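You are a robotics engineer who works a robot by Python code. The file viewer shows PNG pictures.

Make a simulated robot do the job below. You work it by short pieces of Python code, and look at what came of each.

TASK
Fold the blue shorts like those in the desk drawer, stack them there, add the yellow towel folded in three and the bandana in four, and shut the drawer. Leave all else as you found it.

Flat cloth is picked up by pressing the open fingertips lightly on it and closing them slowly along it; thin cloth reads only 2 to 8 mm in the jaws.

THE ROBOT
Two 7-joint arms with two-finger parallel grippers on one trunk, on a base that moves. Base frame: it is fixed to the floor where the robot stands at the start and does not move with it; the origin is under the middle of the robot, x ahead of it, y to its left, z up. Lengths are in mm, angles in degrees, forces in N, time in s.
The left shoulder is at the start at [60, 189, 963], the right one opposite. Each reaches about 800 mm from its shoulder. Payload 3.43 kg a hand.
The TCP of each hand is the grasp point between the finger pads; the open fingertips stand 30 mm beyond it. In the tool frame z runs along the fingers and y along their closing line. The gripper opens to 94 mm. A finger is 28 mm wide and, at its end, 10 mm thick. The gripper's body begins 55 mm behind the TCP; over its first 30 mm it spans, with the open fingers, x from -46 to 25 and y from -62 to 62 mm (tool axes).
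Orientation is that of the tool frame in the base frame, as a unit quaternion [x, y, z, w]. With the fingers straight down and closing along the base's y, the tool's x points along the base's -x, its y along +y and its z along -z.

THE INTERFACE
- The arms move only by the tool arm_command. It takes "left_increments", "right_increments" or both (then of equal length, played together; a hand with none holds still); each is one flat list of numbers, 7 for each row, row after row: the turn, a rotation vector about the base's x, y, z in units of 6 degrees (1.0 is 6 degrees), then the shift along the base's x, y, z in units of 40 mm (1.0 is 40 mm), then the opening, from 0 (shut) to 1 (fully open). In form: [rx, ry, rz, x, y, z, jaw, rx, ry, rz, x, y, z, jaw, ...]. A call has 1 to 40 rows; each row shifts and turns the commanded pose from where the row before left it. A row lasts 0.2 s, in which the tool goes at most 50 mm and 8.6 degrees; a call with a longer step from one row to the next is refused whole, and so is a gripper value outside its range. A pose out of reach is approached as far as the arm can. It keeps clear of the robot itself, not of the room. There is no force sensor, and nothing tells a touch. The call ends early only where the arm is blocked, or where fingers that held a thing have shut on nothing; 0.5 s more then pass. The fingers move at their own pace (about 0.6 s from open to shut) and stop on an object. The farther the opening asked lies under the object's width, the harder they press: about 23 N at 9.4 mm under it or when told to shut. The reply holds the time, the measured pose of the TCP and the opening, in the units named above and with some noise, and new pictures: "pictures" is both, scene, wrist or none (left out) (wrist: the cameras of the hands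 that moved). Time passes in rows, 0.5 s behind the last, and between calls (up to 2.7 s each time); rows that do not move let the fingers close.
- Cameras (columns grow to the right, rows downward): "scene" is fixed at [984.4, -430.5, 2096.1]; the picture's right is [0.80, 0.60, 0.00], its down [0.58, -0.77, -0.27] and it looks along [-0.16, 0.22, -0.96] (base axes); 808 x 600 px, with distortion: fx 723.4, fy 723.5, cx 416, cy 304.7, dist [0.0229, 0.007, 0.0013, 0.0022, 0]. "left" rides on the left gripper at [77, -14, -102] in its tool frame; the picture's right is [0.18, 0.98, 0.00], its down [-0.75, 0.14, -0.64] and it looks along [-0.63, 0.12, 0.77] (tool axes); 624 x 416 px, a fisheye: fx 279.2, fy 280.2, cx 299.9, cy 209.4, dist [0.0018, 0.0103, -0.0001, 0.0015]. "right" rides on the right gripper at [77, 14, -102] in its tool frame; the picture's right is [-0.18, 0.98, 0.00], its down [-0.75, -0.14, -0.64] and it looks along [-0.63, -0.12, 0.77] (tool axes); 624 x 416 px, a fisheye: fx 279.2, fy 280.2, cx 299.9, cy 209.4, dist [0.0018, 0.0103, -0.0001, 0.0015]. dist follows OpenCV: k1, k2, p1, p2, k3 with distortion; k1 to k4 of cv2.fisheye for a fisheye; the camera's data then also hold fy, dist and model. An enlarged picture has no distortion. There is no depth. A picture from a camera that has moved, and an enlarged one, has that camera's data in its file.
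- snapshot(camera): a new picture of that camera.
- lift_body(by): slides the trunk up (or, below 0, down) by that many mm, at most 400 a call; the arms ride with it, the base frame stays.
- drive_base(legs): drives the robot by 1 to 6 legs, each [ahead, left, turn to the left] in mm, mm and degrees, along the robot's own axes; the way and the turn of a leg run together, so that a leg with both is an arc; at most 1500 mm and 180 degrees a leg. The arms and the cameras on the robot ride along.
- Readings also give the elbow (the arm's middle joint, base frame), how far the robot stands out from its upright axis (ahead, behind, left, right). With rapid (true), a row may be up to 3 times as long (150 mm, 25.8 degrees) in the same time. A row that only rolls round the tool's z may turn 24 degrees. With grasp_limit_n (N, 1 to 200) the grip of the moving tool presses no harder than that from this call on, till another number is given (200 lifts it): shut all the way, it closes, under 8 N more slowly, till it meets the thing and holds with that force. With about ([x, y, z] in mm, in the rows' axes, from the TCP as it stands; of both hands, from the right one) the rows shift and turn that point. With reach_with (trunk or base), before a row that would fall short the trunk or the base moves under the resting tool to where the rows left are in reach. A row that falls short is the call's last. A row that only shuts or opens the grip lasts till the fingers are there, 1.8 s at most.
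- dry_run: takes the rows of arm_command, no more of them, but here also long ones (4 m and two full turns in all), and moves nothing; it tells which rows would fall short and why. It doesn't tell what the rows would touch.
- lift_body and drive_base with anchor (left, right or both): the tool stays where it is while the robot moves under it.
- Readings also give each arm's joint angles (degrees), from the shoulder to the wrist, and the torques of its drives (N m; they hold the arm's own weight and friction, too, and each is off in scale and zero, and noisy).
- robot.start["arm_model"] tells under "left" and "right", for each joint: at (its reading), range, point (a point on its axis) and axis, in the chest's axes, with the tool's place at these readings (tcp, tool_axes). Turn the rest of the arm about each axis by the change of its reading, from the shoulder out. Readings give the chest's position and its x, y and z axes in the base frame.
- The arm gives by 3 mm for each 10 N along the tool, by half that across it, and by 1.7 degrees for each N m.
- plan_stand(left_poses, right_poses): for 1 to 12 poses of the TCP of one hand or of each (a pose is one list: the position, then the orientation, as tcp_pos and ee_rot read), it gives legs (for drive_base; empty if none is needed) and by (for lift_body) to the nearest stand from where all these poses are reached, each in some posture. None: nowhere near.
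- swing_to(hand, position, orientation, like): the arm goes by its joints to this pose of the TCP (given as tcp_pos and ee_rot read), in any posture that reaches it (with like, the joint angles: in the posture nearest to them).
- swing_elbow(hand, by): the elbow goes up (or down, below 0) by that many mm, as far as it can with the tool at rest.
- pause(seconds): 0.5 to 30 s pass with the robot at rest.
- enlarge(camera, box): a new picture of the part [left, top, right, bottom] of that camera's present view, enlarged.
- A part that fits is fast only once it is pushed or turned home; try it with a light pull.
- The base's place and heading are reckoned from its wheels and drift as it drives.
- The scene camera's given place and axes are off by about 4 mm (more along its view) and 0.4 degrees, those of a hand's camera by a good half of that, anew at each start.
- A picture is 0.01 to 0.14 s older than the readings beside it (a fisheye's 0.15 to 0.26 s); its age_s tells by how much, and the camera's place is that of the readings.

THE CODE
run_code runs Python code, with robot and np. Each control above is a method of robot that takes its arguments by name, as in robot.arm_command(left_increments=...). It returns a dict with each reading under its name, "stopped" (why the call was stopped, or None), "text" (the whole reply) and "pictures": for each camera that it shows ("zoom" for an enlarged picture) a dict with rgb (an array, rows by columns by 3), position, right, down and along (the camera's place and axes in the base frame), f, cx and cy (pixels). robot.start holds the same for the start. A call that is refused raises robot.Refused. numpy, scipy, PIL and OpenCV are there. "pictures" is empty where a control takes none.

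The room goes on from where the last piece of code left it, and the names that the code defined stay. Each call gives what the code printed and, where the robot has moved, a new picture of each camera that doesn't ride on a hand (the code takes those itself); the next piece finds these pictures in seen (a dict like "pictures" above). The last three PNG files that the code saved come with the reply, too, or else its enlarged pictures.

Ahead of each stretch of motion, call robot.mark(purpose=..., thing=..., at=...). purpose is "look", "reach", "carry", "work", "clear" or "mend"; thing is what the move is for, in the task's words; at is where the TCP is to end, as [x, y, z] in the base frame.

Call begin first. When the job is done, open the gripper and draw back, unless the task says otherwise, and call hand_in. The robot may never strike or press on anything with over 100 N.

Request:
begin()

```text
The code runs in /workdir/runs/start0.
time: 0.0
left_tcp_pos: [395.9, 112.2, 928.9]
left_ee_rot: [0.003, 1.0, 0.003, 0.001]
left_grip_width: 94.1
left_joint angles: [-13.0, 10.2, 4.8, 110.5, -0.4, 54.4, 12.9]
left_joint torques: [0.08, -8.63, -7.0, -4.49, 0.08, -0.04, -0.07]
left_elbow: [160.2, 166.1, 1263.2]
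right_tcp_pos: [345.8, -221.0, 848.1]
right_ee_rot: [-0.001, 1.0, 0.0, -0.005]
right_grip_width: 94.1
right_joint angles: [6.4, 6.0, 15.1, 124.2, -0.1, 35.3, -6.5]
right_joint torques: [-0.79, -11.7, -9.41, -2.53, -0.16, -0.13, -0.02]
right_elbow: [164.9, -201.0, 1255.8]
trunk travel left (down, up): [-535.0, 455.0]
robot x, y, heading: [1.5, 1.7, -0.0]
stands out: [440.0, 230.0, 270.0, 280.0]
chest position: [1.0, -0.5, 962.2]
chest axes: [[1.0, 0.0, -0.0011], [0.0, 1.0, 0.0003], [0.0011, -0.0003, 1.0]]
at 0 s; pictures: scene
```

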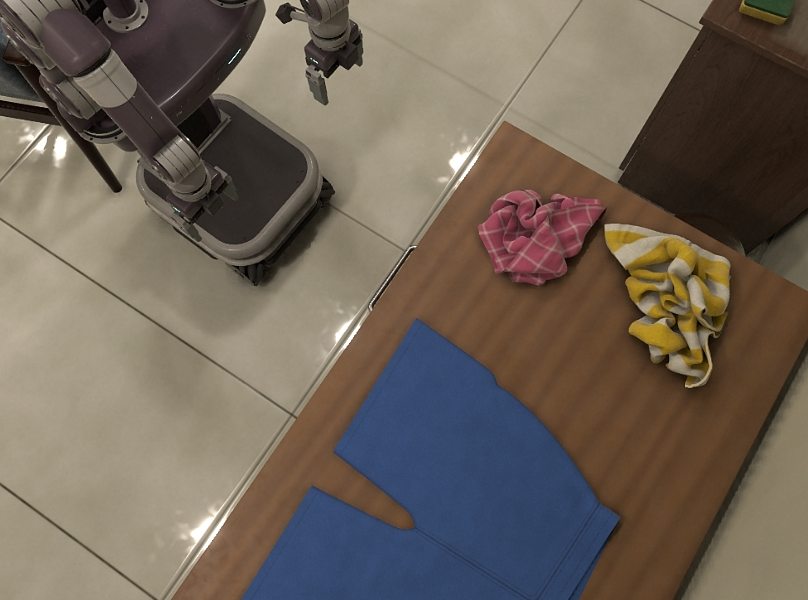

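```python
import numpy as np, cv2, json
from PIL import Image
print(robot.start.keys())
for k,v in robot.start.items():
    if k not in ('pictures','text'): print(k, v)
p=robot.start['pictures']['scene']
print({k:v for k,v in p.items() if k!='rgb'})
for c in ['left','right']:
    r=robot.snapshot(camera=c)
    q=r['pictures'][c]
    print({k:v for k,v in q.items() if k!='rgb'})
    Image.fromarray(q['rgb']).resize((1248,832),Image.LANCZOS).save(f'{c}.png')
Image.fromarray(p['rgb']).resize((1616,1200),Image.LANCZOS).save('scene.png')
```

```text
dict_keys(['stopped', 'text', 'time', 'left_tcp_pos', 'left_ee_rot', 'left_grip_width', 'left_joint angles', 'left_joint torques', 'left_elbow', 'right_tcp_pos', 'right_ee_rot', 'right_grip_width', 'right_joint angles', 'right_joint torques', 'right_elbow', 'trunk travel left (down, up)', 'robot x, y, heading', 'stands out', 'chest position', 'chest axes', 'pictures', 'arm_model'])
stopped None
time 0.0
left_tcp_pos [395.9, 112.2, 928.9]
left_ee_rot [0.003, 1.0, 0.003, 0.001]
left_grip_width 94.1
left_joint angles [-13.0, 10.2, 4.8, 110.5, -0.4, 54.4, 12.9]
left_joint torques [0.08, -8.63, -7.0, -4.49, 0.08, -0.04, -0.07]
left_elbow [160.2, 166.1, 1263.2]
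right_tcp_pos [345.8, -221.0, 848.1]
right_ee_rot [-0.001, 1.0, 0.0, -0.005]
right_grip_width 94.1
right_joint angles [6.4, 6.0, 15.1, 124.2, -0.1, 35.3, -6.5]
right_joint torques [-0.79, -11.7, -9.41, -2.53, -0.16, -0.13, -0.02]
right_elbow [164.9, -201.0, 1255.8]
trunk travel left (down, up) [-535.0, 455.0]
robot x, y, heading [1.5, 1.7, -0.0]
stands out [440.0, 230.0, 270.0, 280.0]
chest position [1.0, -0.5, 962.2]
chest axes [[1.0, 0.0, -0.0011], [0.0, 1.0, 0.0003], [0.0011, -0.0003, 1.0]]
arm_model {'left': {'at': [-13.05, 10.22, 4.76, 110.5, -0.37, 54.43, 12.87], 'range': [[-129.0, 129.0], [-18.0, 155.0], [-26.0, 95.0], [2.0, 147.0], [-164.0, 164.0], [-115.0, 55.0], [-172.0, 172.0]], 'point': [[59.1, 189.1, -99.6], [59.0, 189.1, 0.4], [86.2, 182.8, 156.7], [158.7, 166.0, 301.2], [247.0, 145.5, 279.3], [393.0, 111.7, 172.7], [393.3, 112.0, 102.7]], 'axis': [[-0.0011, 0.0003, 1.0], [0.2258, 0.9742, 0.0], [0.2258, 0.9742, 0.0], [0.2258, 0.9742, 0.0], [-0.7939, 0.184, 0.5795], [0.2294, 0.9733, 0.0053], [-0.0038, -0.0045, 1.0]], 'slides': [False, False, False, False, False, False, False], 'tcp': [393.8, 112.6, -32.3], 'tool_axes': [[-1.0, 0.0068, -0.0038], [0.0068, 1.0, 0.0046], [0.0038, 0.0045, -1.0]]}, 'right': {'at': [6.38, 5.99, 15.07, 124.18, -0.05, 35.32, -6.46], 'range': [[-129.0, 129.0], [-18.0, 155.0], [-26.0, 95.0], [2.0, 147.0], [-164.0, 164.0], [-115.0, 55.0], [-172.0, 172.0]], 'point': [[59.1, -188.6, -99.5], [59.0, -188.6, 0.5], [75.2, -190.4, 158.4], [163.9, -200.3, 294.2], [241.4, -209.0, 243.0], [345.7, -220.6, 92.0], [345.1, -220.6, 22.0]], 'axis': [[0.0011, -0.0003, -1.0], [0.1112, 0.9938, -0.0001], [0.1112, 0.9938, -0.0001], [0.1112, 0.9938, -0.0001], [0.5676, -0.0636, -0.8209], [0.1104, 0.9939, -0.0007], [-0.0086, 0.0003, -1.0]], 'slides': [False, False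, False, False, False, False, False], 'tcp': [344.0, -220.6, -113.0], 'tool_axes': [[-1.0, -0.002, 0.0086], [-0.002, 1.0, 0.0003], [-0.0086, 0.0003, -1.0]]}}
{'position': array([ 984.4, -430.5, 2096.1]), 'right': array([0.7996, 0.6006, 0.    ]), 'down': array([ 0.5779, -0.7694, -0.2721]), 'along': array([-0.1634,  0.2175, -0.9623]), 'f': 723.4, 'cx': 416.0, 'cy': 304.7, 'fy': 723.5, 'dist': array([0.0229, 0.007 , 0.0013, 0.0022, 0.    ]), 'model': 'radial', 'age_s': 0.091}
{'position': array([ 318.2,   97. , 1031. ]), 'right': array([-0.1786,  0.9839,  0.0057]), 'down': array([0.754 , 0.1332, 0.6432]), 'along': array([ 0.6321,  0.1191, -0.7657]), 'f': 279.2, 'cx': 299.9, 'cy': 209.4, 'fy': 280.2, 'dist': array([ 0.0018,  0.0103, -0.0001,  0.0015]), 'model': 'fisheye', 'age_s': 0.183}
{'position': array([ 269.4, -206.8,  951.4]), 'right': array([ 1.809e-01,  9.835e-01, -5.000e-04]), 'down': array([ 0.7614, -0.1397,  0.633 ]), 'along': array([ 0.6225, -0.1149, -0.7741]), 'f': 279.2, 'cx': 299.9, 'cy': 209.4, 'fy': 280.2, 'dist': array([ 0.0018,  0.0103, -0.0001,  0.0015]), 'model': 'fisheye', 'age_s': 0.246}
at 0 s; pictures: left.png, right.png, scene.png
```

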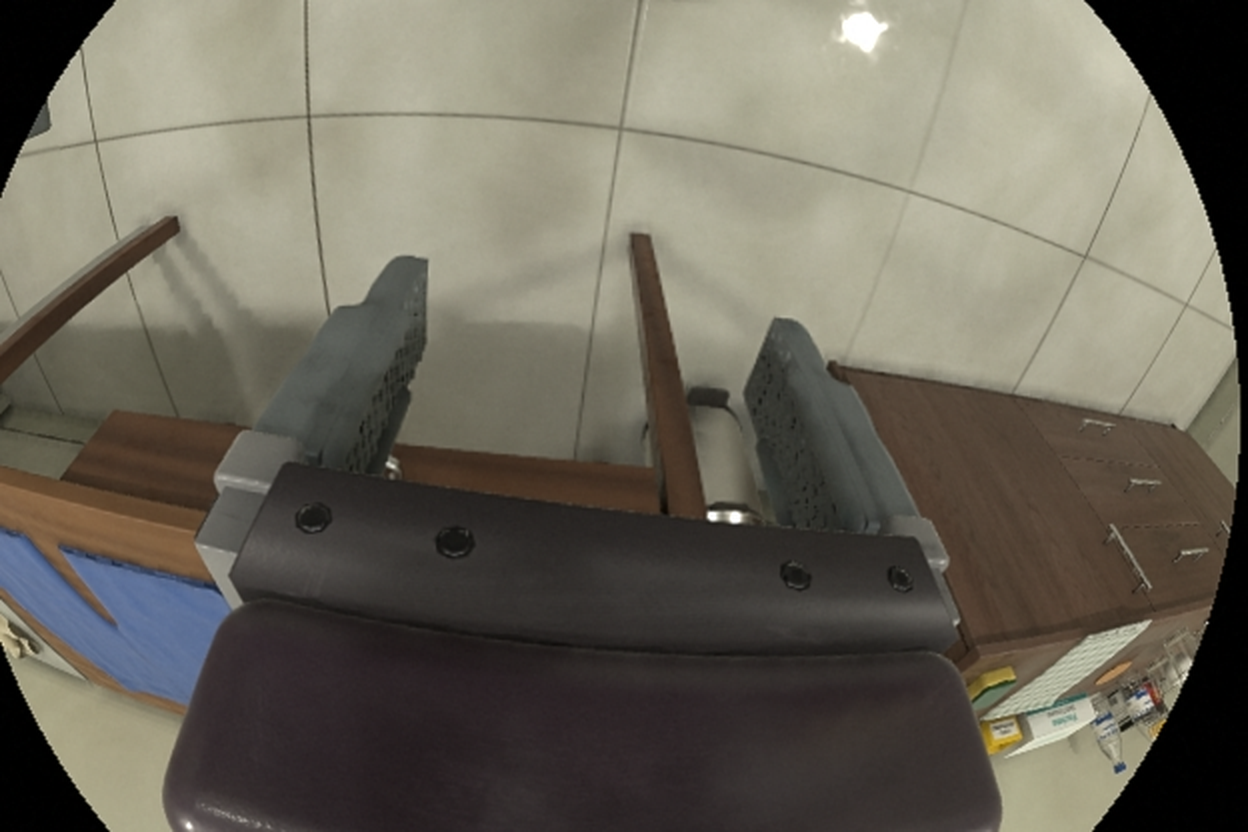

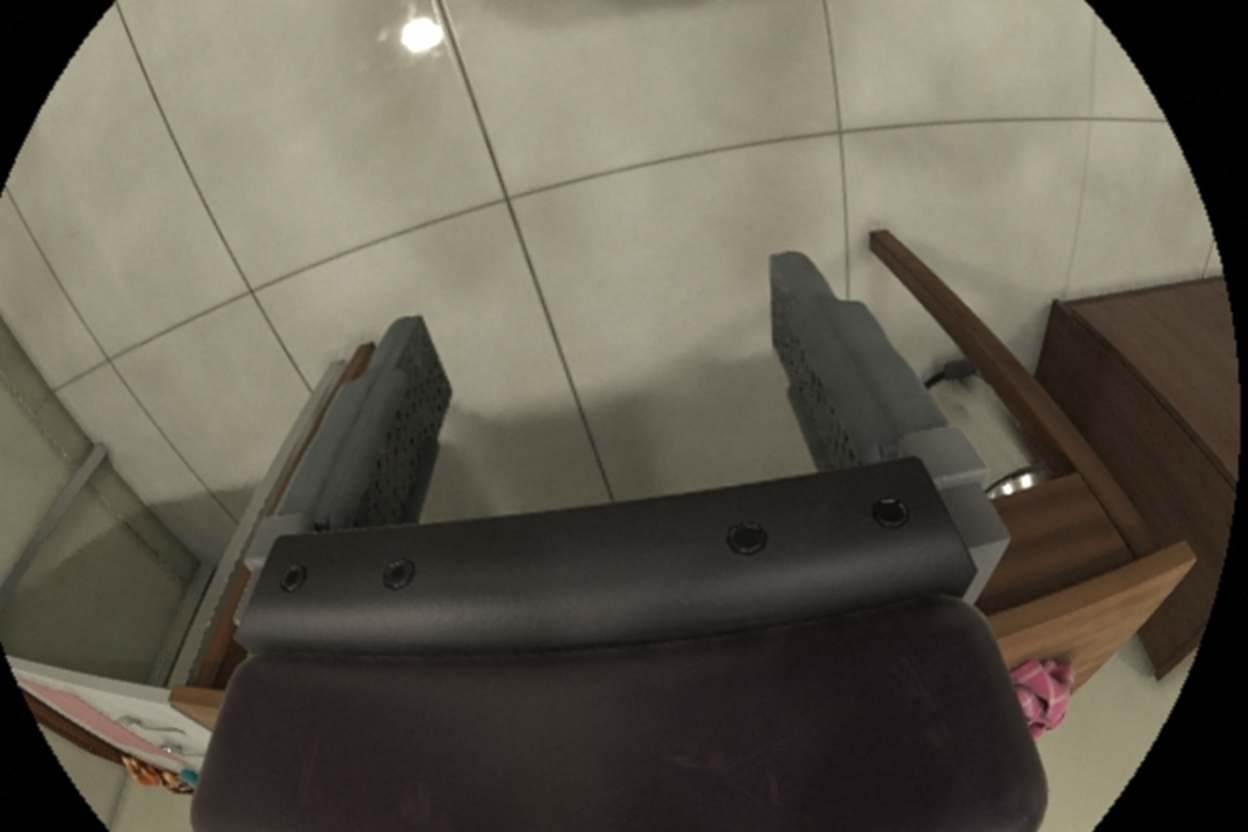

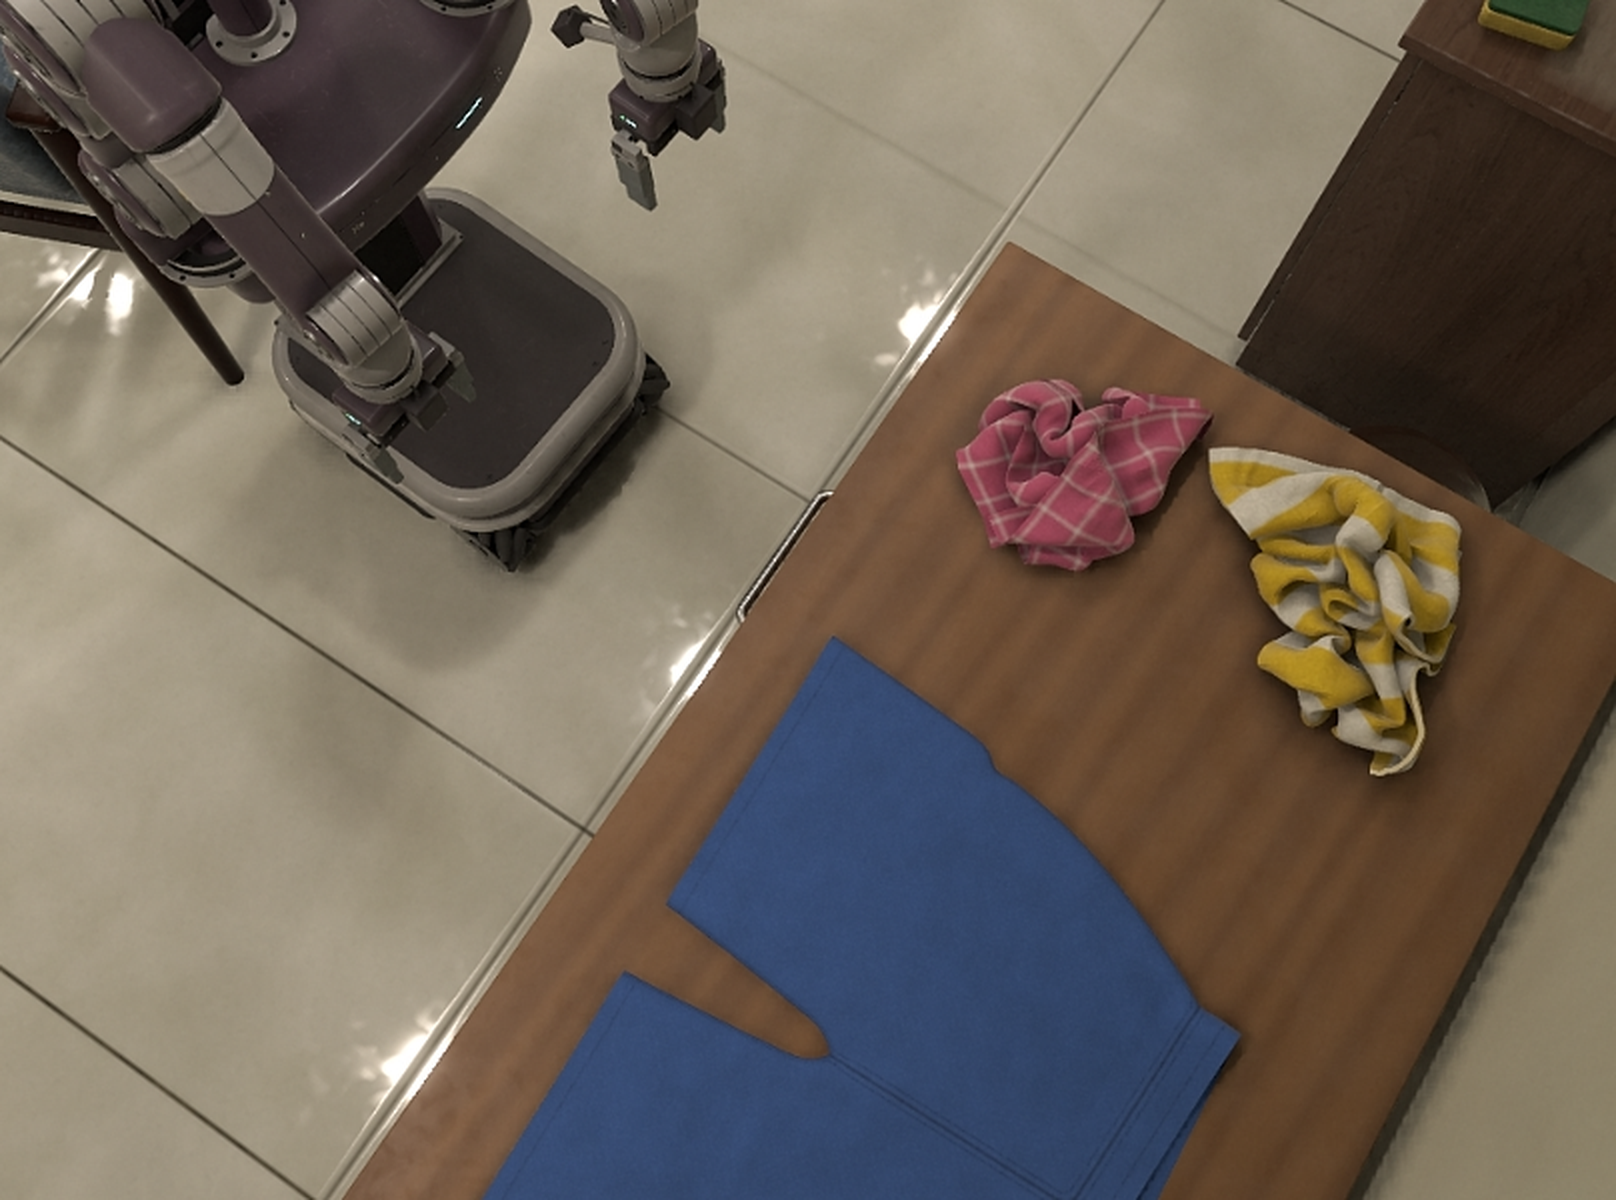

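```python
from scipy.spatial.transform import Rotation as Rot
def K(p): return np.array([[p['f'],0,p['cx']],[0,p.get('fy',p['f']),p['cy']],[0,0,1.]])
def Rm(p): return np.array([p['right'],p['down'],p['along']],float)
def rays(p,uv):
    uv=np.array(uv,float).reshape(-1,1,2)
    m=p.get('model')
    if m=='fisheye':
        a=(uv[:,0,0]-p['cx'])/p['f']; b=(uv[:,0,1]-p['cy'])/p['fy']
        td=np.hypot(a,b); th=td.copy(); k=p['dist']
        for i in range(20): th=td/(1+k[0]*th**2+k[1]*th**4+k[2]*th**6+k[3]*th**8)
        s=np.sin(th)/np.maximum(td,1e-9)
        d=np.stack([a*s,b*s,np.cos(th)],1)
    else:
        dist=np.array(p.get('dist',np.zeros(5)),float) if p.get('dist') is not None else np.zeros(5)
        n=cv2.undistortPoints(uv,K(p),dist).reshape(-1,2)
        d=np.c_[n,np.ones(len(n))]
    d=d@Rm(p); return d/np.linalg.norm(d,axis=1,keepdims=True)
def onz(p,uv,z):
    d=rays(p,uv); o=np.array(p['position'],float)
    t=(z-o[2])/d[:,2]; return (o+d*t[:,None]).squeeze()
def proj(p,P):
    P=np.array(P,float).reshape(-1,3); c=(P-np.array(p['position']))@Rm(p).T
    if p.get('model')=='fisheye':
        r=np.hypot(c[:,0],c[:,1]); th=np.arctan2(r,c[:,2]); k=p['dist']
        td=th*(1+k[0]*th**2+k[1]*th**4+k[2]*th**6+k[3]*th**8)
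        s=td/np.maximum(r,1e-9)
        return np.stack([p['cx']+p['f']*c[:,0]*s,p['cy']+p['fy']*c[:,1]*s],1).squeeze()
    x=c[:,0]/c[:,2]; y=c[:,1]/c[:,2]
    k=np.array(p['dist'],float) if p.get('dist') is not None else np.zeros(5)
    r2=x*x+y*y; q=1+k[0]*r2+k[1]*r2**2+k[4]*r2**3
    xd=x*q+2*k[2]*x*y+k[3]*(r2+2*x*x); yd=y*q+k[2]*(r2+2*y*y)+2*k[3]*x*y
    return np.stack([p['cx']+p['f']*xd,p['cy']+p.get('fy',p['f'])*yd],1).squeeze()
def tri(obs):
    A=np.zeros((3,3));b=np.zeros(3);L=[]
    for p,uv in obs:
        d=rays(p,uv)[0];o=np.array(p['position'],float);M=np.eye(3)-np.outer(d,d);A+=M;b+=M@o;L.append((M,o))
    X=np.linalg.solve(A,b); return X.round(1),[round(float(np.linalg.norm(M@(X-o))),1) for M,o in L]
def snap(c): return robot.snapshot(camera=c)['pictures'][c]
def ortho(p,z,x0,x1,y0,y1,s=1.0,grid=50,name=None):
    # picture: up = +x, left = +y
    xs=np.arange(x1,x0,-1/s); ys=np.arange(y1,y0,-1/s)
    X,Y=np.meshgrid(xs,ys,indexing='ij')
    uv=proj(p,np.stack([X.ravel(),Y.ravel(),np.full(X.size,z)],1)).reshape(X.shape+(2,)).astype(np.float32)
    im=cv2.remap(p['rgb'],uv[...,0],uv[...,1],cv2.INTER_CUBIC)
    im=np.ascontiguousarray(im)
    if grid:
        ov=im.copy()
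        for x in np.arange(np.ceil(x0/grid)*grid,x1,grid):
            r=int(round((x1-x)*s)); cv2.line(ov,(0,r),(im.shape[1],r),(255,255,255),1)
        for y in np.arange(np.ceil(y0/grid)*grid,y1,grid):
            c=int(round((y1-y)*s)); cv2.line(ov,(c,0),(c,im.shape[0]),(255,255,255),1)
        im=cv2.addWeighted(ov,0.2,im,0.8,0)
        for x in np.arange(np.ceil(x0/grid)*grid,x1,grid):
            r=int(round((x1-x)*s)); cv2.putText(im,str(int(x)),(2,r+4),0,0.4,(0,255,255),1,cv2.LINE_AA)
        for y in np.arange(np.ceil(y0/grid)*grid,y1,grid):
            c=int(round((y1-y)*s)); cv2.putText(im,str(int(y)),(c-14,12),0,0.4,(0,255,255),1,cv2.LINE_AA)
    if name: Image.fromarray(im).save(name)
    return im
S0=snap('scene');L0=snap('left');R0=snap('right')
print('corner',tri([(S0,(504.3,120.5)),(R0,(1196/2-.25,561/2-.25))]))
print('corner bottom',onz(R0,(1185/2,542/2),700))
print('leg foot',tri([(L0,(640/2,234/2)),(R0,(878/2,231/2))]),onz(L0,(640/2,234/2),0),onz(R0,(878/2,231/2),0))
print('other leg',onz(L0,(176/2,222/2),0),onz(R0,(368/2,343/2),0))
print('shorts corner',tri([(S0,(667/2,904/2)),(L0,(61/2,547/2))]))
print('shorts crotch',tri([(S0,(829/2,1053/2)),(L0,(117/2,623/2))]))
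z=robot.enlarge(camera='scene',box=[340,220,450,330])
z=robot.enlarge(camera='left',box=[0,180,220,380])
z=robot.enlarge(camera='right',box=[450,200,624,400])
```

```text
corner (array([668.6, 285.4, 791.9]), [6.6, 6.6])
corner bottom [824.78644331 494.37085512 700.        ]
leg foot (array([679.6, 249.6,  16. ]), [9.2, 9.2]) [695.03819768 250.8212133    0.        ] [676.64928305 257.55907358   0.        ]
other leg [ 765.2981355  -792.05384259    0.        ] [ 744.73416129 -790.31234961    0.        ]
shorts corner (array([ 808.8, -440.2,  795.2]), [0.5, 0.5])
shorts crotch (array([ 996.3, -456.9,  792.8]), [3.6, 3.6])
at 0 s; pictures: 007_zoom.png, 008_zoom.png, 009_zoom.png
```

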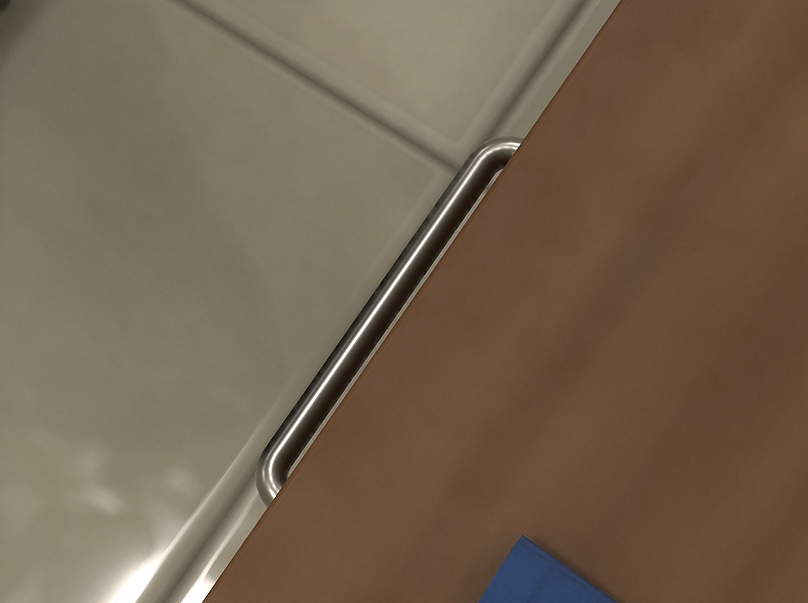

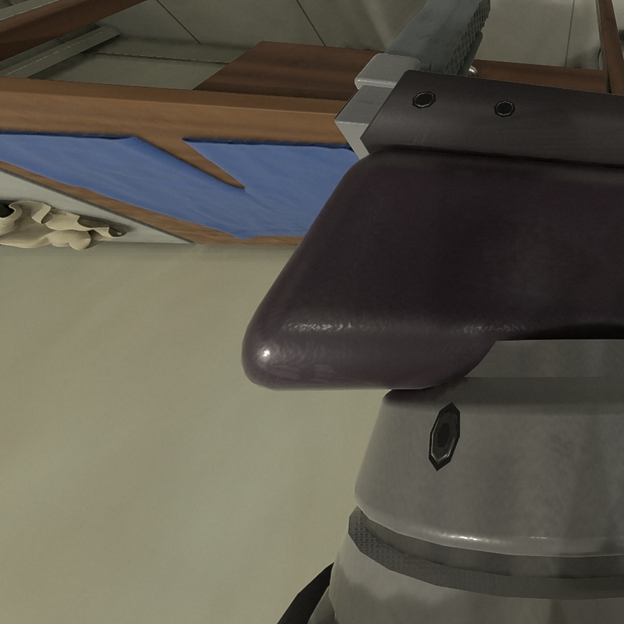

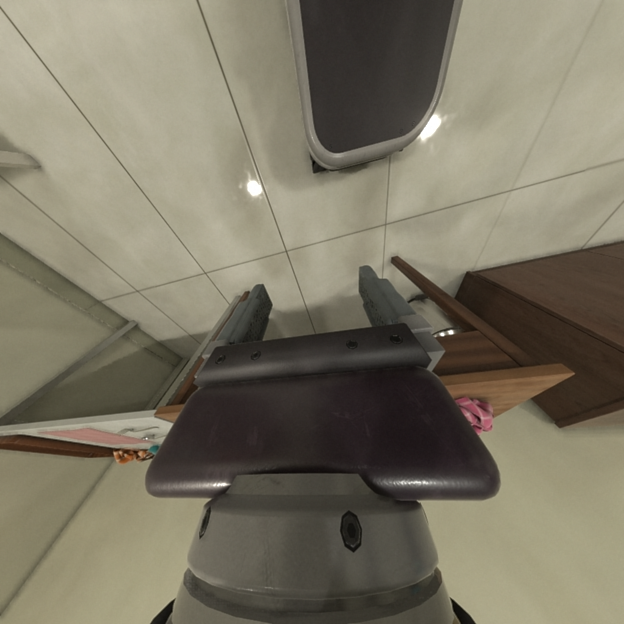

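```python
ZT=793
ortho(S0,ZT,550,1500,-900,400,s=1.0,name='o.png')
e1=robot.enlarge(camera='scene',box=[465,165,625,305])['pictures']['zoom']
Image.fromarray(e1['rgb']).save('a.png')
e2=robot.enlarge(camera='scene',box=[570,205,770,405])['pictures']['zoom']
Image.fromarray(e2['rgb']).save('b.png')
print({k:v for k,v in e2.items() if k!='rgb'})
for uv in [(504.3,120.5),(172,599),(807,292),(674,599),(807,341)]: print(uv,onz(S0,uv,ZT).round())
```

```text
{'position': array([ 984.4, -430.5, 2096.1]), 'right': array([0.7996, 0.6006, 0.    ]), 'down': array([ 0.5779, -0.7694, -0.2721]), 'along': array([-0.1634,  0.2175, -0.9623]), 'f': 2186.7, 'cx': -358.2, 'cy': 300.7, 'age_s': 0.091}
(504.3, 120.5) [674. 279. 793.]
(172, 599) [ 743. -789.  793.]
(807, 292) [1330.  321.  793.]
(674, 599) [1411. -285.  793.]
(807, 341) [1375.  238.  793.]
at 0 s; pictures: o.png, a.png, b.png
```

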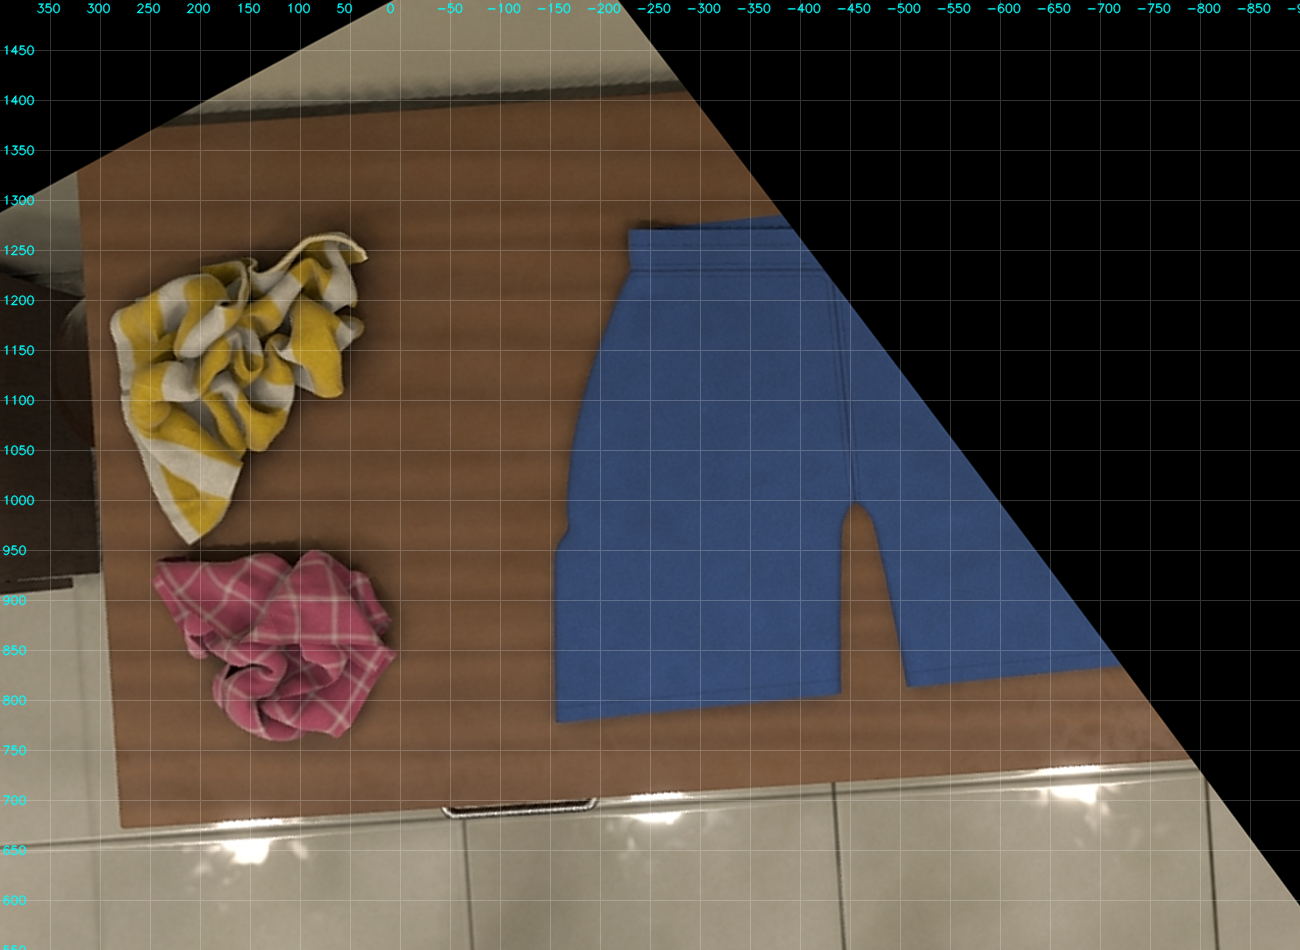

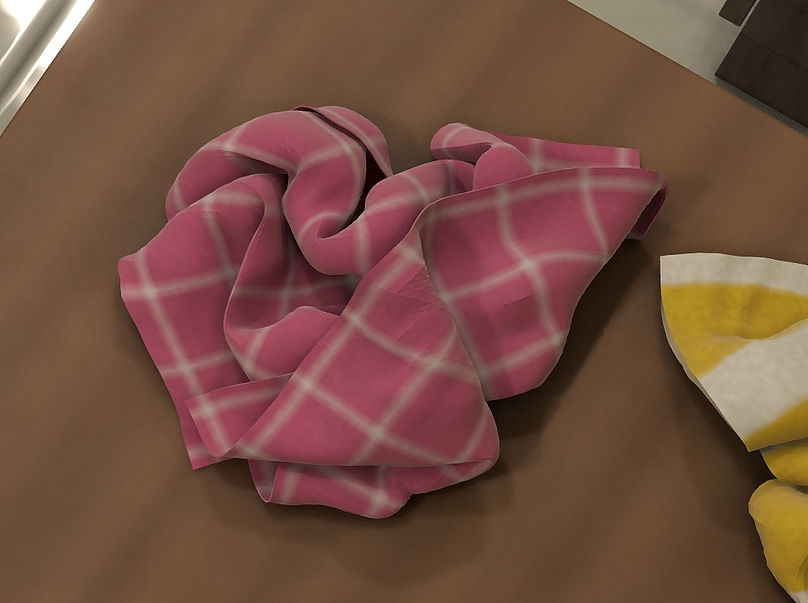

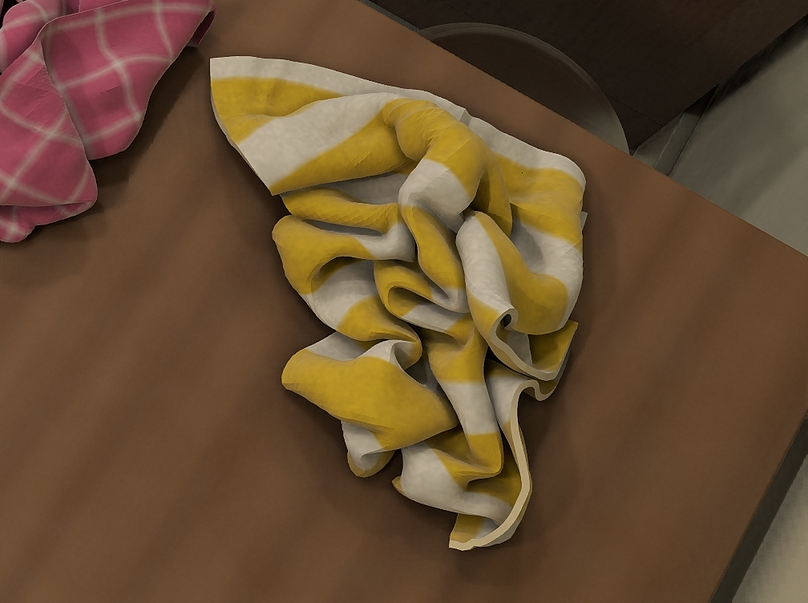

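```python
print('chair foot',onz(S0,(117,191),0).round())
TH=np.radians(3.7); ex=np.array([np.cos(TH),np.sin(TH),0]); ey=np.array([-np.sin(TH),np.cos(TH),0]); ez=np.array([0,0,1.])
C0=np.array([674.,279,0])
def onplane(p,uv,P,n):
    d=rays(p,uv);o=np.array(p['position'],float);t=((np.array(P)-o)@n)/(d@n);return (o+d*t[:,None]).squeeze()
for off in (0,15,30):
    P=C0+ex*off
    print(off,'drawer low right',onplane(L0,(112/2,410/2),P,ex).round(),'low left',onplane(L0,(657/2,466/2),P,ex).round(),onplane(R0,(1078/2,473/2),P,ex).round())
print('handle end', tri([(S0,(371,305)),(L0,(392/2,468/2))]))
print('desk right corner', onz(R0,(172/2,702/2),ZT), onz(R0,(170/2,687/2),ZT-30))
a=robot.enlarge(camera='scene',box=[20,0,380,300])['pictures']['zoom'];Image.fromarray(a['rgb']).save('a.png')
b=robot.enlarge(camera='left',box=[150,190,270,270])['pictures']['zoom'];Image.fromarray(b['rgb']).save('b.png')
c=robot.enlarge(camera='scene',box=[0,0,160,200])['pictures']['zoom'];Image.fromarray(c['rgb']).save('c.png')
```

```text
chair foot [-347. -224.    0.]
0 drawer low right [ 718. -408.  650.] low left [678. 220. 654.] [677. 229. 647.]
15 drawer low right [ 735. -429.  635.] low left [693. 225. 638.] [691. 244. 636.]
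30 drawer low right [ 751. -449.  619.] low left [707. 230. 623.] [705. 259. 626.]
handle end (array([691.3, -97.5, 658.2]), [68.8, 68.8])
desk right corner [ 739.71737744 -823.69775533  793.        ] [ 767.25981393 -876.31835534  763.        ]
at 0 s; pictures: a.png, b.png, c.png
```

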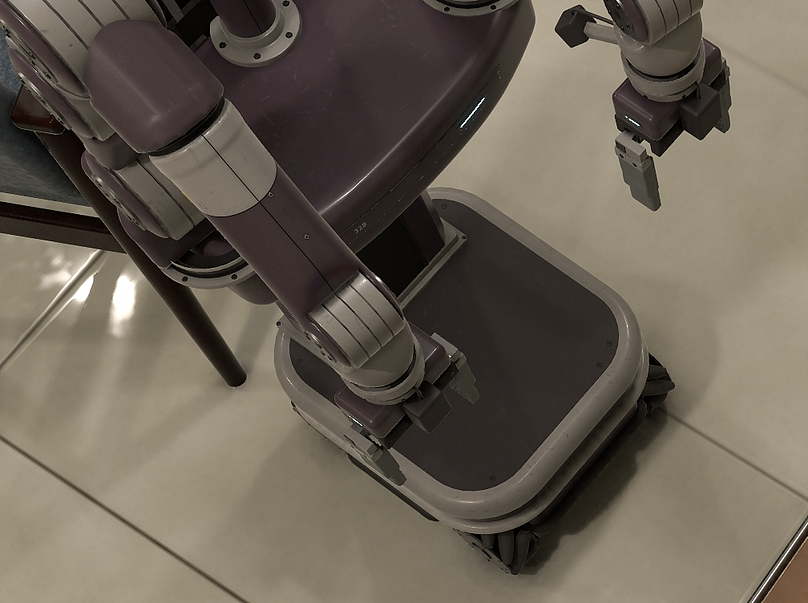

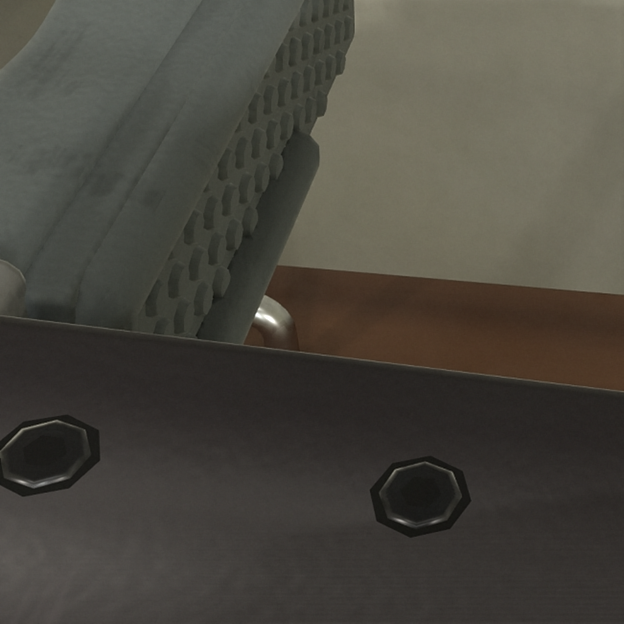

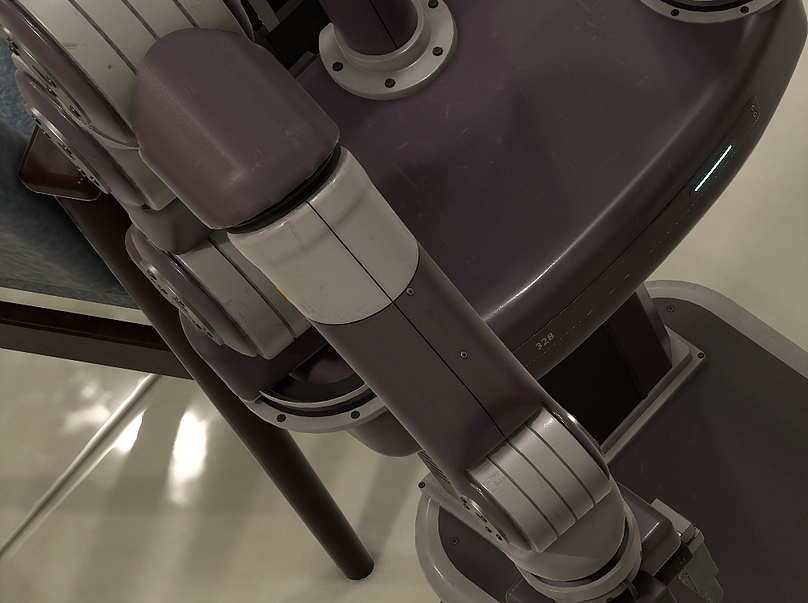

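```python
print('handle left end', tri([(b,(280,322)),(S0,(411.5,248.5))]), tri([(b,(265,312)),(S0,(411.5,248.5))]))
for z in (150,200,250):
    print(z,[onz(a,uv,z).round().tolist() for uv in [(640,380),(505,515),(280,335),(455,195),(463,237),(400,300)]])
for z in (820,862):
    print(z,[onz(a,uv,z).round().tolist() for uv in [(460,110),(340,215),(530,20),(215,268),(255,35)]])
AM=robot.start['arm_model']
def fk(h,q,full=False):
    m=AM[h]; Rr=np.eye(3); t=np.zeros(3); pts=[]
    for i in range(7):
        p=np.array(m['point'][i]); ax=np.array(m['axis'][i]); ax=ax/np.linalg.norm(ax)
        pts.append(Rr@p+t)
        Ri=Rot.from_rotvec(ax*np.radians(q[i]-m['at'][i])).as_matrix()
        t=t+Rr@(p-Ri@p); Rr=Rr@Ri
    P=Rr@np.array(m['tcp'])+t; T=Rr@np.array(m['tool_axes']).T
    return (P,T,pts) if full else (P,T)
for h in ('left','right'):
    print(fk(h,AM[h]['at']))
    print(fk(h,[0,0,0,0,0,0,0],True))
```

```text
handle left end (array([670.8, -20.5, 702.9]), [5.4, 5.4]) (array([669.4, -23.2, 702. ]), [2.2, 2.2])
150 [[214.0, 117.0, 150.0], [192.0, -159.0, 150.0], [-253.0, -144.0, 150.0], [-201.0, 186.0, 150.0], [-145.0, 139.0, 150.0], [-151.0, 4.0, 150.0]]
200 [[234.0, 103.0, 200.0], [212.0, -166.0, 200.0], [-222.0, -151.0, 200.0], [-171.0, 170.0, 200.0], [-116.0, 125.0, 200.0], [-121.0, -7.0, 200.0]]
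250 [[253.0, 89.0, 250.0], [233.0, -173.0, 250.0], [-190.0, -159.0, 250.0], [-140.0, 154.0, 250.0], [-87.0, 110.0, 250.0], [-92.0, -18.0, 250.0]]
820 [[147.0, 50.0, 820.0], [131.0, -111.0, 820.0], [135.0, 174.0, 820.0], [73.0, -228.0, 820.0], [-79.0, -9.0, 820.0]]
862 [[175.0, 34.0, 862.0], [159.0, -122.0, 862.0], [163.0, 154.0, 862.0], [103.0, -234.0, 862.0], [-44.0, -23.0, 862.0]]
(array([393.8, 112.6, -32.3]), array([[-1.    ,  0.0068,  0.0038],
       [ 0.0068,  1.    ,  0.0045],
       [-0.0038,  0.0046, -1.    ]]))
(array([ 58.11757929, 189.30554631, 793.43846161]), array([[ 1.00002974e+00,  2.42454872e-05, -1.06591323e-03],
       [-4.13634588e-05,  1.00003364e+00,  2.55407229e-04],
       [ 1.09653713e-03, -3.29544461e-04,  1.00001674e+00]]), [array([ 59.1, 189.1, -99.6]), array([ 59.00651577, 189.10303281,   0.40000626]), array([ 58.75779751, 189.14799753, 159.17392136]), array([ 93.30533171, 189.1928623 , 317.99837121]), array([ 58.52825225, 189.18181881, 404.52758374]), array([ 58.35967735, 189.26757701, 588.43507198]), array([ 58.2485292 , 189.27865482, 658.43626856])])
(array([ 344. , -220.6, -113. ]), array([[-1.0e+00, -2.0e-03, -8.6e-03],
       [-2.0e-03,  1.0e+00,  3.0e-04],
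       [ 8.6e-03,  3.0e-04, -1.0e+00]]))
(array([  57.93424191, -188.40841056,  793.4592363 ]), array([[ 1.00003829e+00,  9.02919681e-05, -1.16732460e-03],
       [-8.74544701e-05,  1.00000202e+00,  2.40822679e-04],
       [ 1.16674800e-03, -2.23509648e-04,  1.00003631e+00]]), [array([  59.1, -188.6,  -99.5]), array([  59.00327173, -188.59870298,    0.50000321]), array([  58.74054085, -188.56629998,  159.23884509]), array([  93.23487857, -188.52217482,  318.038967  ]), array([  58.35850338, -188.52299358,  404.56652592]), array([  58.2387734 , -188.39651272,  588.45241355]), array([  58.15275025, -188.40030507,  658.45493197])])
at 0 s; pictures: none, as the robot has not moved
```

```python
print('handle',onz(S0,(411.5,248.5),702).round(1),onz(S0,(376.5,283),702).round(1),onz(S0,(377.5,283.5),702).round(1))
zz=robot.enlarge(camera='scene',box=[340,220,450,330])['pictures']['zoom']
hb=onz(zz,[(487,157),(378,312),(270,468)],702); print(hb.round(1))
def D(u,v,z=0): return C0+ex*u+ey*v+ez*z
def toD(P):
    P=np.array(P,float); d=P-C0; return np.stack([d@ex,d@ey,P[...,2]],-1)
print('handle in desk frame',toD(hb).round(1))
print('legs',toD([[755,-791,0],[685,253,0]]).round(), 'robot',toD([0,0,0]).round())
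print('drawer',toD([[735,-429,635],[692,235,637]]).round())
def Ry(a): return Rot.from_euler('y',a,degrees=True).as_matrix()
def Rz(a): return Rot.from_euler('z',a,degrees=True).as_matrix()
def Rx(a): return Rot.from_euler('x',a,degrees=True).as_matrix()
LIM=np.array(AM['left']['range'])
def ik(h,P,T,step=3):
    # P,T in chest frame; returns list of joint solutions
    s=1 if h=='left' else -1
    W=np.array(P)-205*T[:,2]-np.array([59,189*s,0.4])
    az=np.degrees(np.arctan2(W[1],W[0])); r=np.hypot(W[0],W[1]); z=W[2]
    out=[]; l1=158.8; l2=np.hypot(34.5,158.8); a2=np.degrees(np.arctan2(34.5,158.8))
    for ph in np.arange(0,230,step):
        c,sn=np.cos(np.radians(ph)),np.sin(np.radians(ph))
        er=r-(-35*c+270.4*sn); ezz=z-(35*sn+270.4*c)
        d2=er*er+ezz*ezz; cb=(d2-l1*l1-l2*l2)/(2*l1*l2)
        if abs(cb)>1: continue
        for sg in (1,-1):
            be=sg*np.degrees(np.arccos(cb)); q3=be-a2
            q2=np.degrees(np.arctan2(er,ezz))-np.degrees(np.arctan2(l2*np.sin(np.radians(be)),l1+l2*np.cos(np.radians(be))))
            q4=ph-q2-q3
            if not(LIM[1,0]<=q2<=LIM[1,1] and LIM[2,0]<=q3<=LIM[2,1] and LIM[3,0]<=q4<=LIM[3,1]): continue
            M=(Rz(az)@Ry(ph)).T@T
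            b=np.degrees(np.arccos(np.clip(M[2,2],-1,1))); a_=np.degrees(np.arctan2(M[1,2],M[0,2])); g=np.degrees(np.arctan2(M[2,1],-M[2,0]))
            for (A,B,G) in ((a_,b,g),(a_+180,-b,g+180)):
                A=(A+180)%360-180;G=(G+180)%360-180
                q=np.array([s*az,q2,q3,q4,-s*A,B,-s*G])
                if np.all(q>=LIM[:,0]) and np.all(q<=LIM[:,1]): out.append(q)
    return out
def margin(q): return np.min(np.minimum(q-LIM[:,0],LIM[:,1]-q))
def ikw(h,P,T,stand,maxq5=100):
    # stand: x,y,heading,chest z
    Rb=Rz(stand[2]); o=np.array([stand[0],stand[1],stand[3]])
    S=[q for q in ik(h,Rb.T@(np.array(P)-o),Rb.T@T) if abs(q[4])<=maxq5]
    if not S: return None
    return max(S,key=margin).round()
TD=np.diag([-1.,1,-1])
print(ikw('right',[345.8,-221,848],TD,[1,0,0,962]))
ortho(S0,0,-700,900,-1400,600,s=0.6,grid=100,name='o.png');
```

```text
handle [668.5 -25.3 702. ] [ 656.5 -126.9  702. ] [ 658.8 -126.5  702. ]
[[ 666.5  -27.3  702. ]
 [ 670.9 -100.1  702. ]
 [ 675.8 -171.3  702. ]]
handle in desk frame [[ -27.3 -305.2  702. ]
 [ -27.5 -378.1  702. ]
 [ -27.3 -449.5  702. ]]
legs [[   12. -1073.     0.]
 [    9.   -27.     0.]] robot [-691. -235.    0.]
drawer [[  15. -710.  635.]
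 [  15.  -45.  637.]]
[  6.   1.  24. 119.   0.  36.  -6.]
at 0 s; pictures: o.png
```

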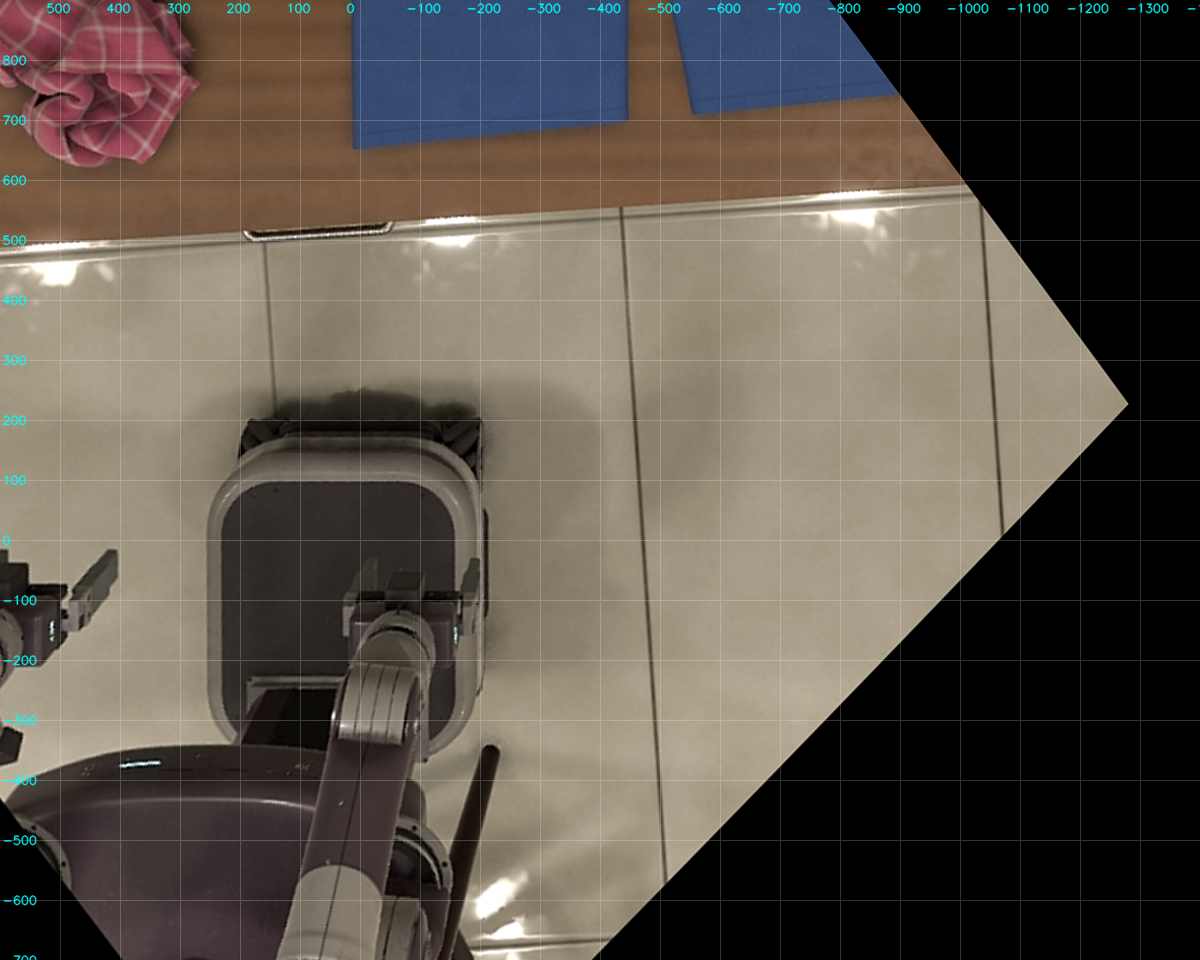

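```python
RD=Rz(3.7)
def Thandle(yaw,tilt,roll): return RD@Rz(yaw)@TD@Ry(-(90-tilt))@Rz(roll)
print(Thandle(0,0,90).round(2))
def standD(u,v,hd,z): P=D(u,v); return [P[0],P[1],3.7+hd,z]
for st in [(-650,-790,0,962),(-700,-760,0,962),(-720,-800,0,962),(-650,-830,0,900),(-650,-830,0,1000),(-750,-760,0,962)]:
  for yaw,tilt,roll in [(0,20,90),(20,20,90),(20,30,90),(20,30,-90),(30,40,90)]:
    qs=[ikw('left',D(u,-385,702),Thandle(yaw,tilt,roll),standD(*st),170) for u in (-110,-32,-230,-430)]
    print(st,yaw,tilt,roll,[None if q is None else (int(margin(q)),q.astype(int).tolist()) for q in qs[1::2]])
```

```text
[[-0.06  0.    1.  ]
 [ 1.    0.    0.06]
 [-0.    1.   -0.  ]]
(-650, -790, 0, 962) 0 20 90 [(56, [31, 59, 30, 70, -37, -52, -77]), (31, [98, 33, 63, 96, -94, -69, -103])]
(-650, -790, 0, 962) 20 20 90 [(60, [22, 56, 34, 72, -2, -52, -89]), (31, [98, 41, 58, 111, -69, -79, -120])]
(-650, -790, 0, 962) 20 30 90 [(56, [22, 49, 39, 68, -2, -36, -89]), (32, [92, 28, 63, 113, -62, -70, -114])]
(-650, -790, 0, 962) 20 30 -90 [(56, [22, 49, 39, 68, -2, -36, 91]), (32, [92, 28, 63, 113, -62, -70, 66])]
(-650, -790, 0, 962) 30 40 90 [(59, [18, 48, 36, 66, 26, -21, -107]), (27, [80, 15, 68, 117, -40, -65, -108])]
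(-700, -760, 0, 962) 0 20 90 [(51, [24, 64, 25, 63, -32, -46, -75]), (37, [84, 43, 51, 110, -77, -74, -115])]
(-700, -760, 0, 962) 20 20 90 [(56, [16, 58, 37, 58, 6, -43, -93]), (25, [76, 37, 67, 109, -51, -90, -117])]
(-700, -760, 0, 962) 20 30 90 [(56, [16, 57, 30, 63, 7, -30, -94]), (30, [71, 31, 62, 117, -43, -81, -113])]
(-700, -760, 0, 962) 20 30 -90 [(56, [16, 57, 30, 63, 7, -30, 86]), (30, [71, 31, 62, 117, -43, -81, 67])]
(-700, -760, 0, 962) 30 40 90 [(48, [13, 59, 23, 62, 47, -18, -124]), (27, [55, 17, 67, 120, -20, -72, -100])]
(-720, -800, 0, 962) 0 20 90 [(47, [27, 70, 25, 49, -42, -40, -65]), (42, [80, 42, 49, 104, -75, -73, -105])]
(-720, -800, 0, 962) 20 20 90 [(50, [20, 65, 30, 52, 1, -37, -90]), (30, [73, 36, 62, 106, -49, -85, -109])]
(-720, -800, 0, 962) 20 30 90 [(49, [20, 65, 23, 56, 1, -24, -90]), (34, [69, 31, 57, 113, -42, -75, -106])]
(-720, -800, 0, 962) 20 30 -90 [(49, [20, 65, 23, 56, 1, -24, 90]), (34, [69, 31, 57, 113, -42, -75, 74])]
(-720, -800, 0, 962) 30 40 90 [(42, [17, 62, 29, 44, -112, 11, 31]), (32, [57, 18, 63, 114, -23, -64, -98])]
(-650, -830, 0, 900) 0 20 90 [(60, [35, 49, 34, 67, -47, -47, -67]), (32, [97, 22, 57, 101, -97, -70, -90])]
(-650, -830, 0, 900) 20 20 90 [(56, [27, 48, 30, 78, -9, -46, -86]), (33, [96, 19, 62, 112, -72, -73, -102])]
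(-650, -830, 0, 900) 20 30 90 [(58, [26, 44, 32, 75, -11, -30, -84]), (28, [92, 10, 61, 115, -69, -62, -96])]
(-650, -830, 0, 900) 20 30 -90 [(58, [26, 44, 32, 75, -11, -30, 96]), (28, [92, 10, 61, 115, -69, -62, 84])]
(-650, -830, 0, 900) 30 40 90 [(55, [23, 39, 40, 62, 27, -12, -112]), (22, [82, 6, 54, 125, -48, -54, -96])]
(-650, -830, 0, 1000) 0 20 90 [(50, [35, 71, 24, 61, -44, -51, -73]), (32, [97, 42, 63, 81, -95, -69, -96])]
(-650, -830, 0, 1000) 20 20 90 [(58, [27, 64, 36, 60, -8, -49, -87]), (33, [96, 45, 61, 95, -70, -76, -111])]
(-650, -830, 0, 1000) 20 30 90 [(57, [26, 61, 31, 64, -10, -36, -86]), (37, [92, 41, 54, 105, -62, -68, -111])]
(-650, -830, 0, 1000) 20 30 -90 [(57, [26, 61, 31, 64, -10, -36, 94]), (37, [92, 41, 54, 105, -62, -68, 69])]
(-650, -830, 0, 1000) 30 40 90 [(58, [23, 58, 32, 60, 16, -21, -100]), (36, [82, 32, 58, 111, -42, -64, -108])]
(-750, -760, 0, 962) 0 20 90 [(43, [22, 72, 25, 45, -37, -35, -66]), (37, [70, 42, 52, 108, -64, -78, -110])]
(-750, -760, 0, 962) 20 20 90 [(48, [14, 70, 24, 50, 10, -34, -96]), (23, [56, 33, 68, 105, -34, -92, -106])]
(-750, -760, 0, 962) 20 30 90 [(42, [14, 66, 28, 44, 16, -19, -102]), (33, [53, 29, 62, 113, -29, -81, -103])]
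(-750, -760, 0, 962) 20 30 -90 [(42, [14, 66, 28, 44, 16, -19, 78]), (33, [53, 29, 62, 113, -29, -81, 77])]
(-750, -760, 0, 962) 30 40 90 [(41, [12, 70, 17, 45, -92, 14, 14]), (30, [41, 19, 62, 117, -9, -68, -94])]
at 0 s; pictures: none, as the robot has not moved
```

```python
print(proj(S0,[[-347,-224,z] for z in (0,200,450,650,900)]).round())
for z in (450,650,800):
    print(z,onz(S0,[(25,66),(8,40),(0,112),(50,118),(0,15)],z).round().tolist())
c=robot.enlarge(camera='scene',box=[0,0,110,140])['pictures']['zoom'];Image.fromarray(c['rgb']).save('c.png')
```

```text
[[117. 191.]
 [ 89. 161.]
 [ 46. 116.]
 [  2.  69.]
 [-71.  -7.]]
450 [[-492.0, -153.0, 450.0], [-582.0, -124.0, 450.0], [-447.0, -286.0, 450.0], [-335.0, -223.0, 450.0], [-653.0, -83.0, 450.0]]
650 [[-312.0, -187.0, 650.0], [-392.0, -162.0, 650.0], [-273.0, -304.0, 650.0], [-174.0, -248.0, 650.0], [-454.0, -125.0, 650.0]]
800 [[-178.0, -212.0, 800.0], [-249.0, -189.0, 800.0], [-142.0, -317.0, 800.0], [-54.0, -267.0, 800.0], [-305.0, -157.0, 800.0]]
at 0 s; pictures: c.png
```

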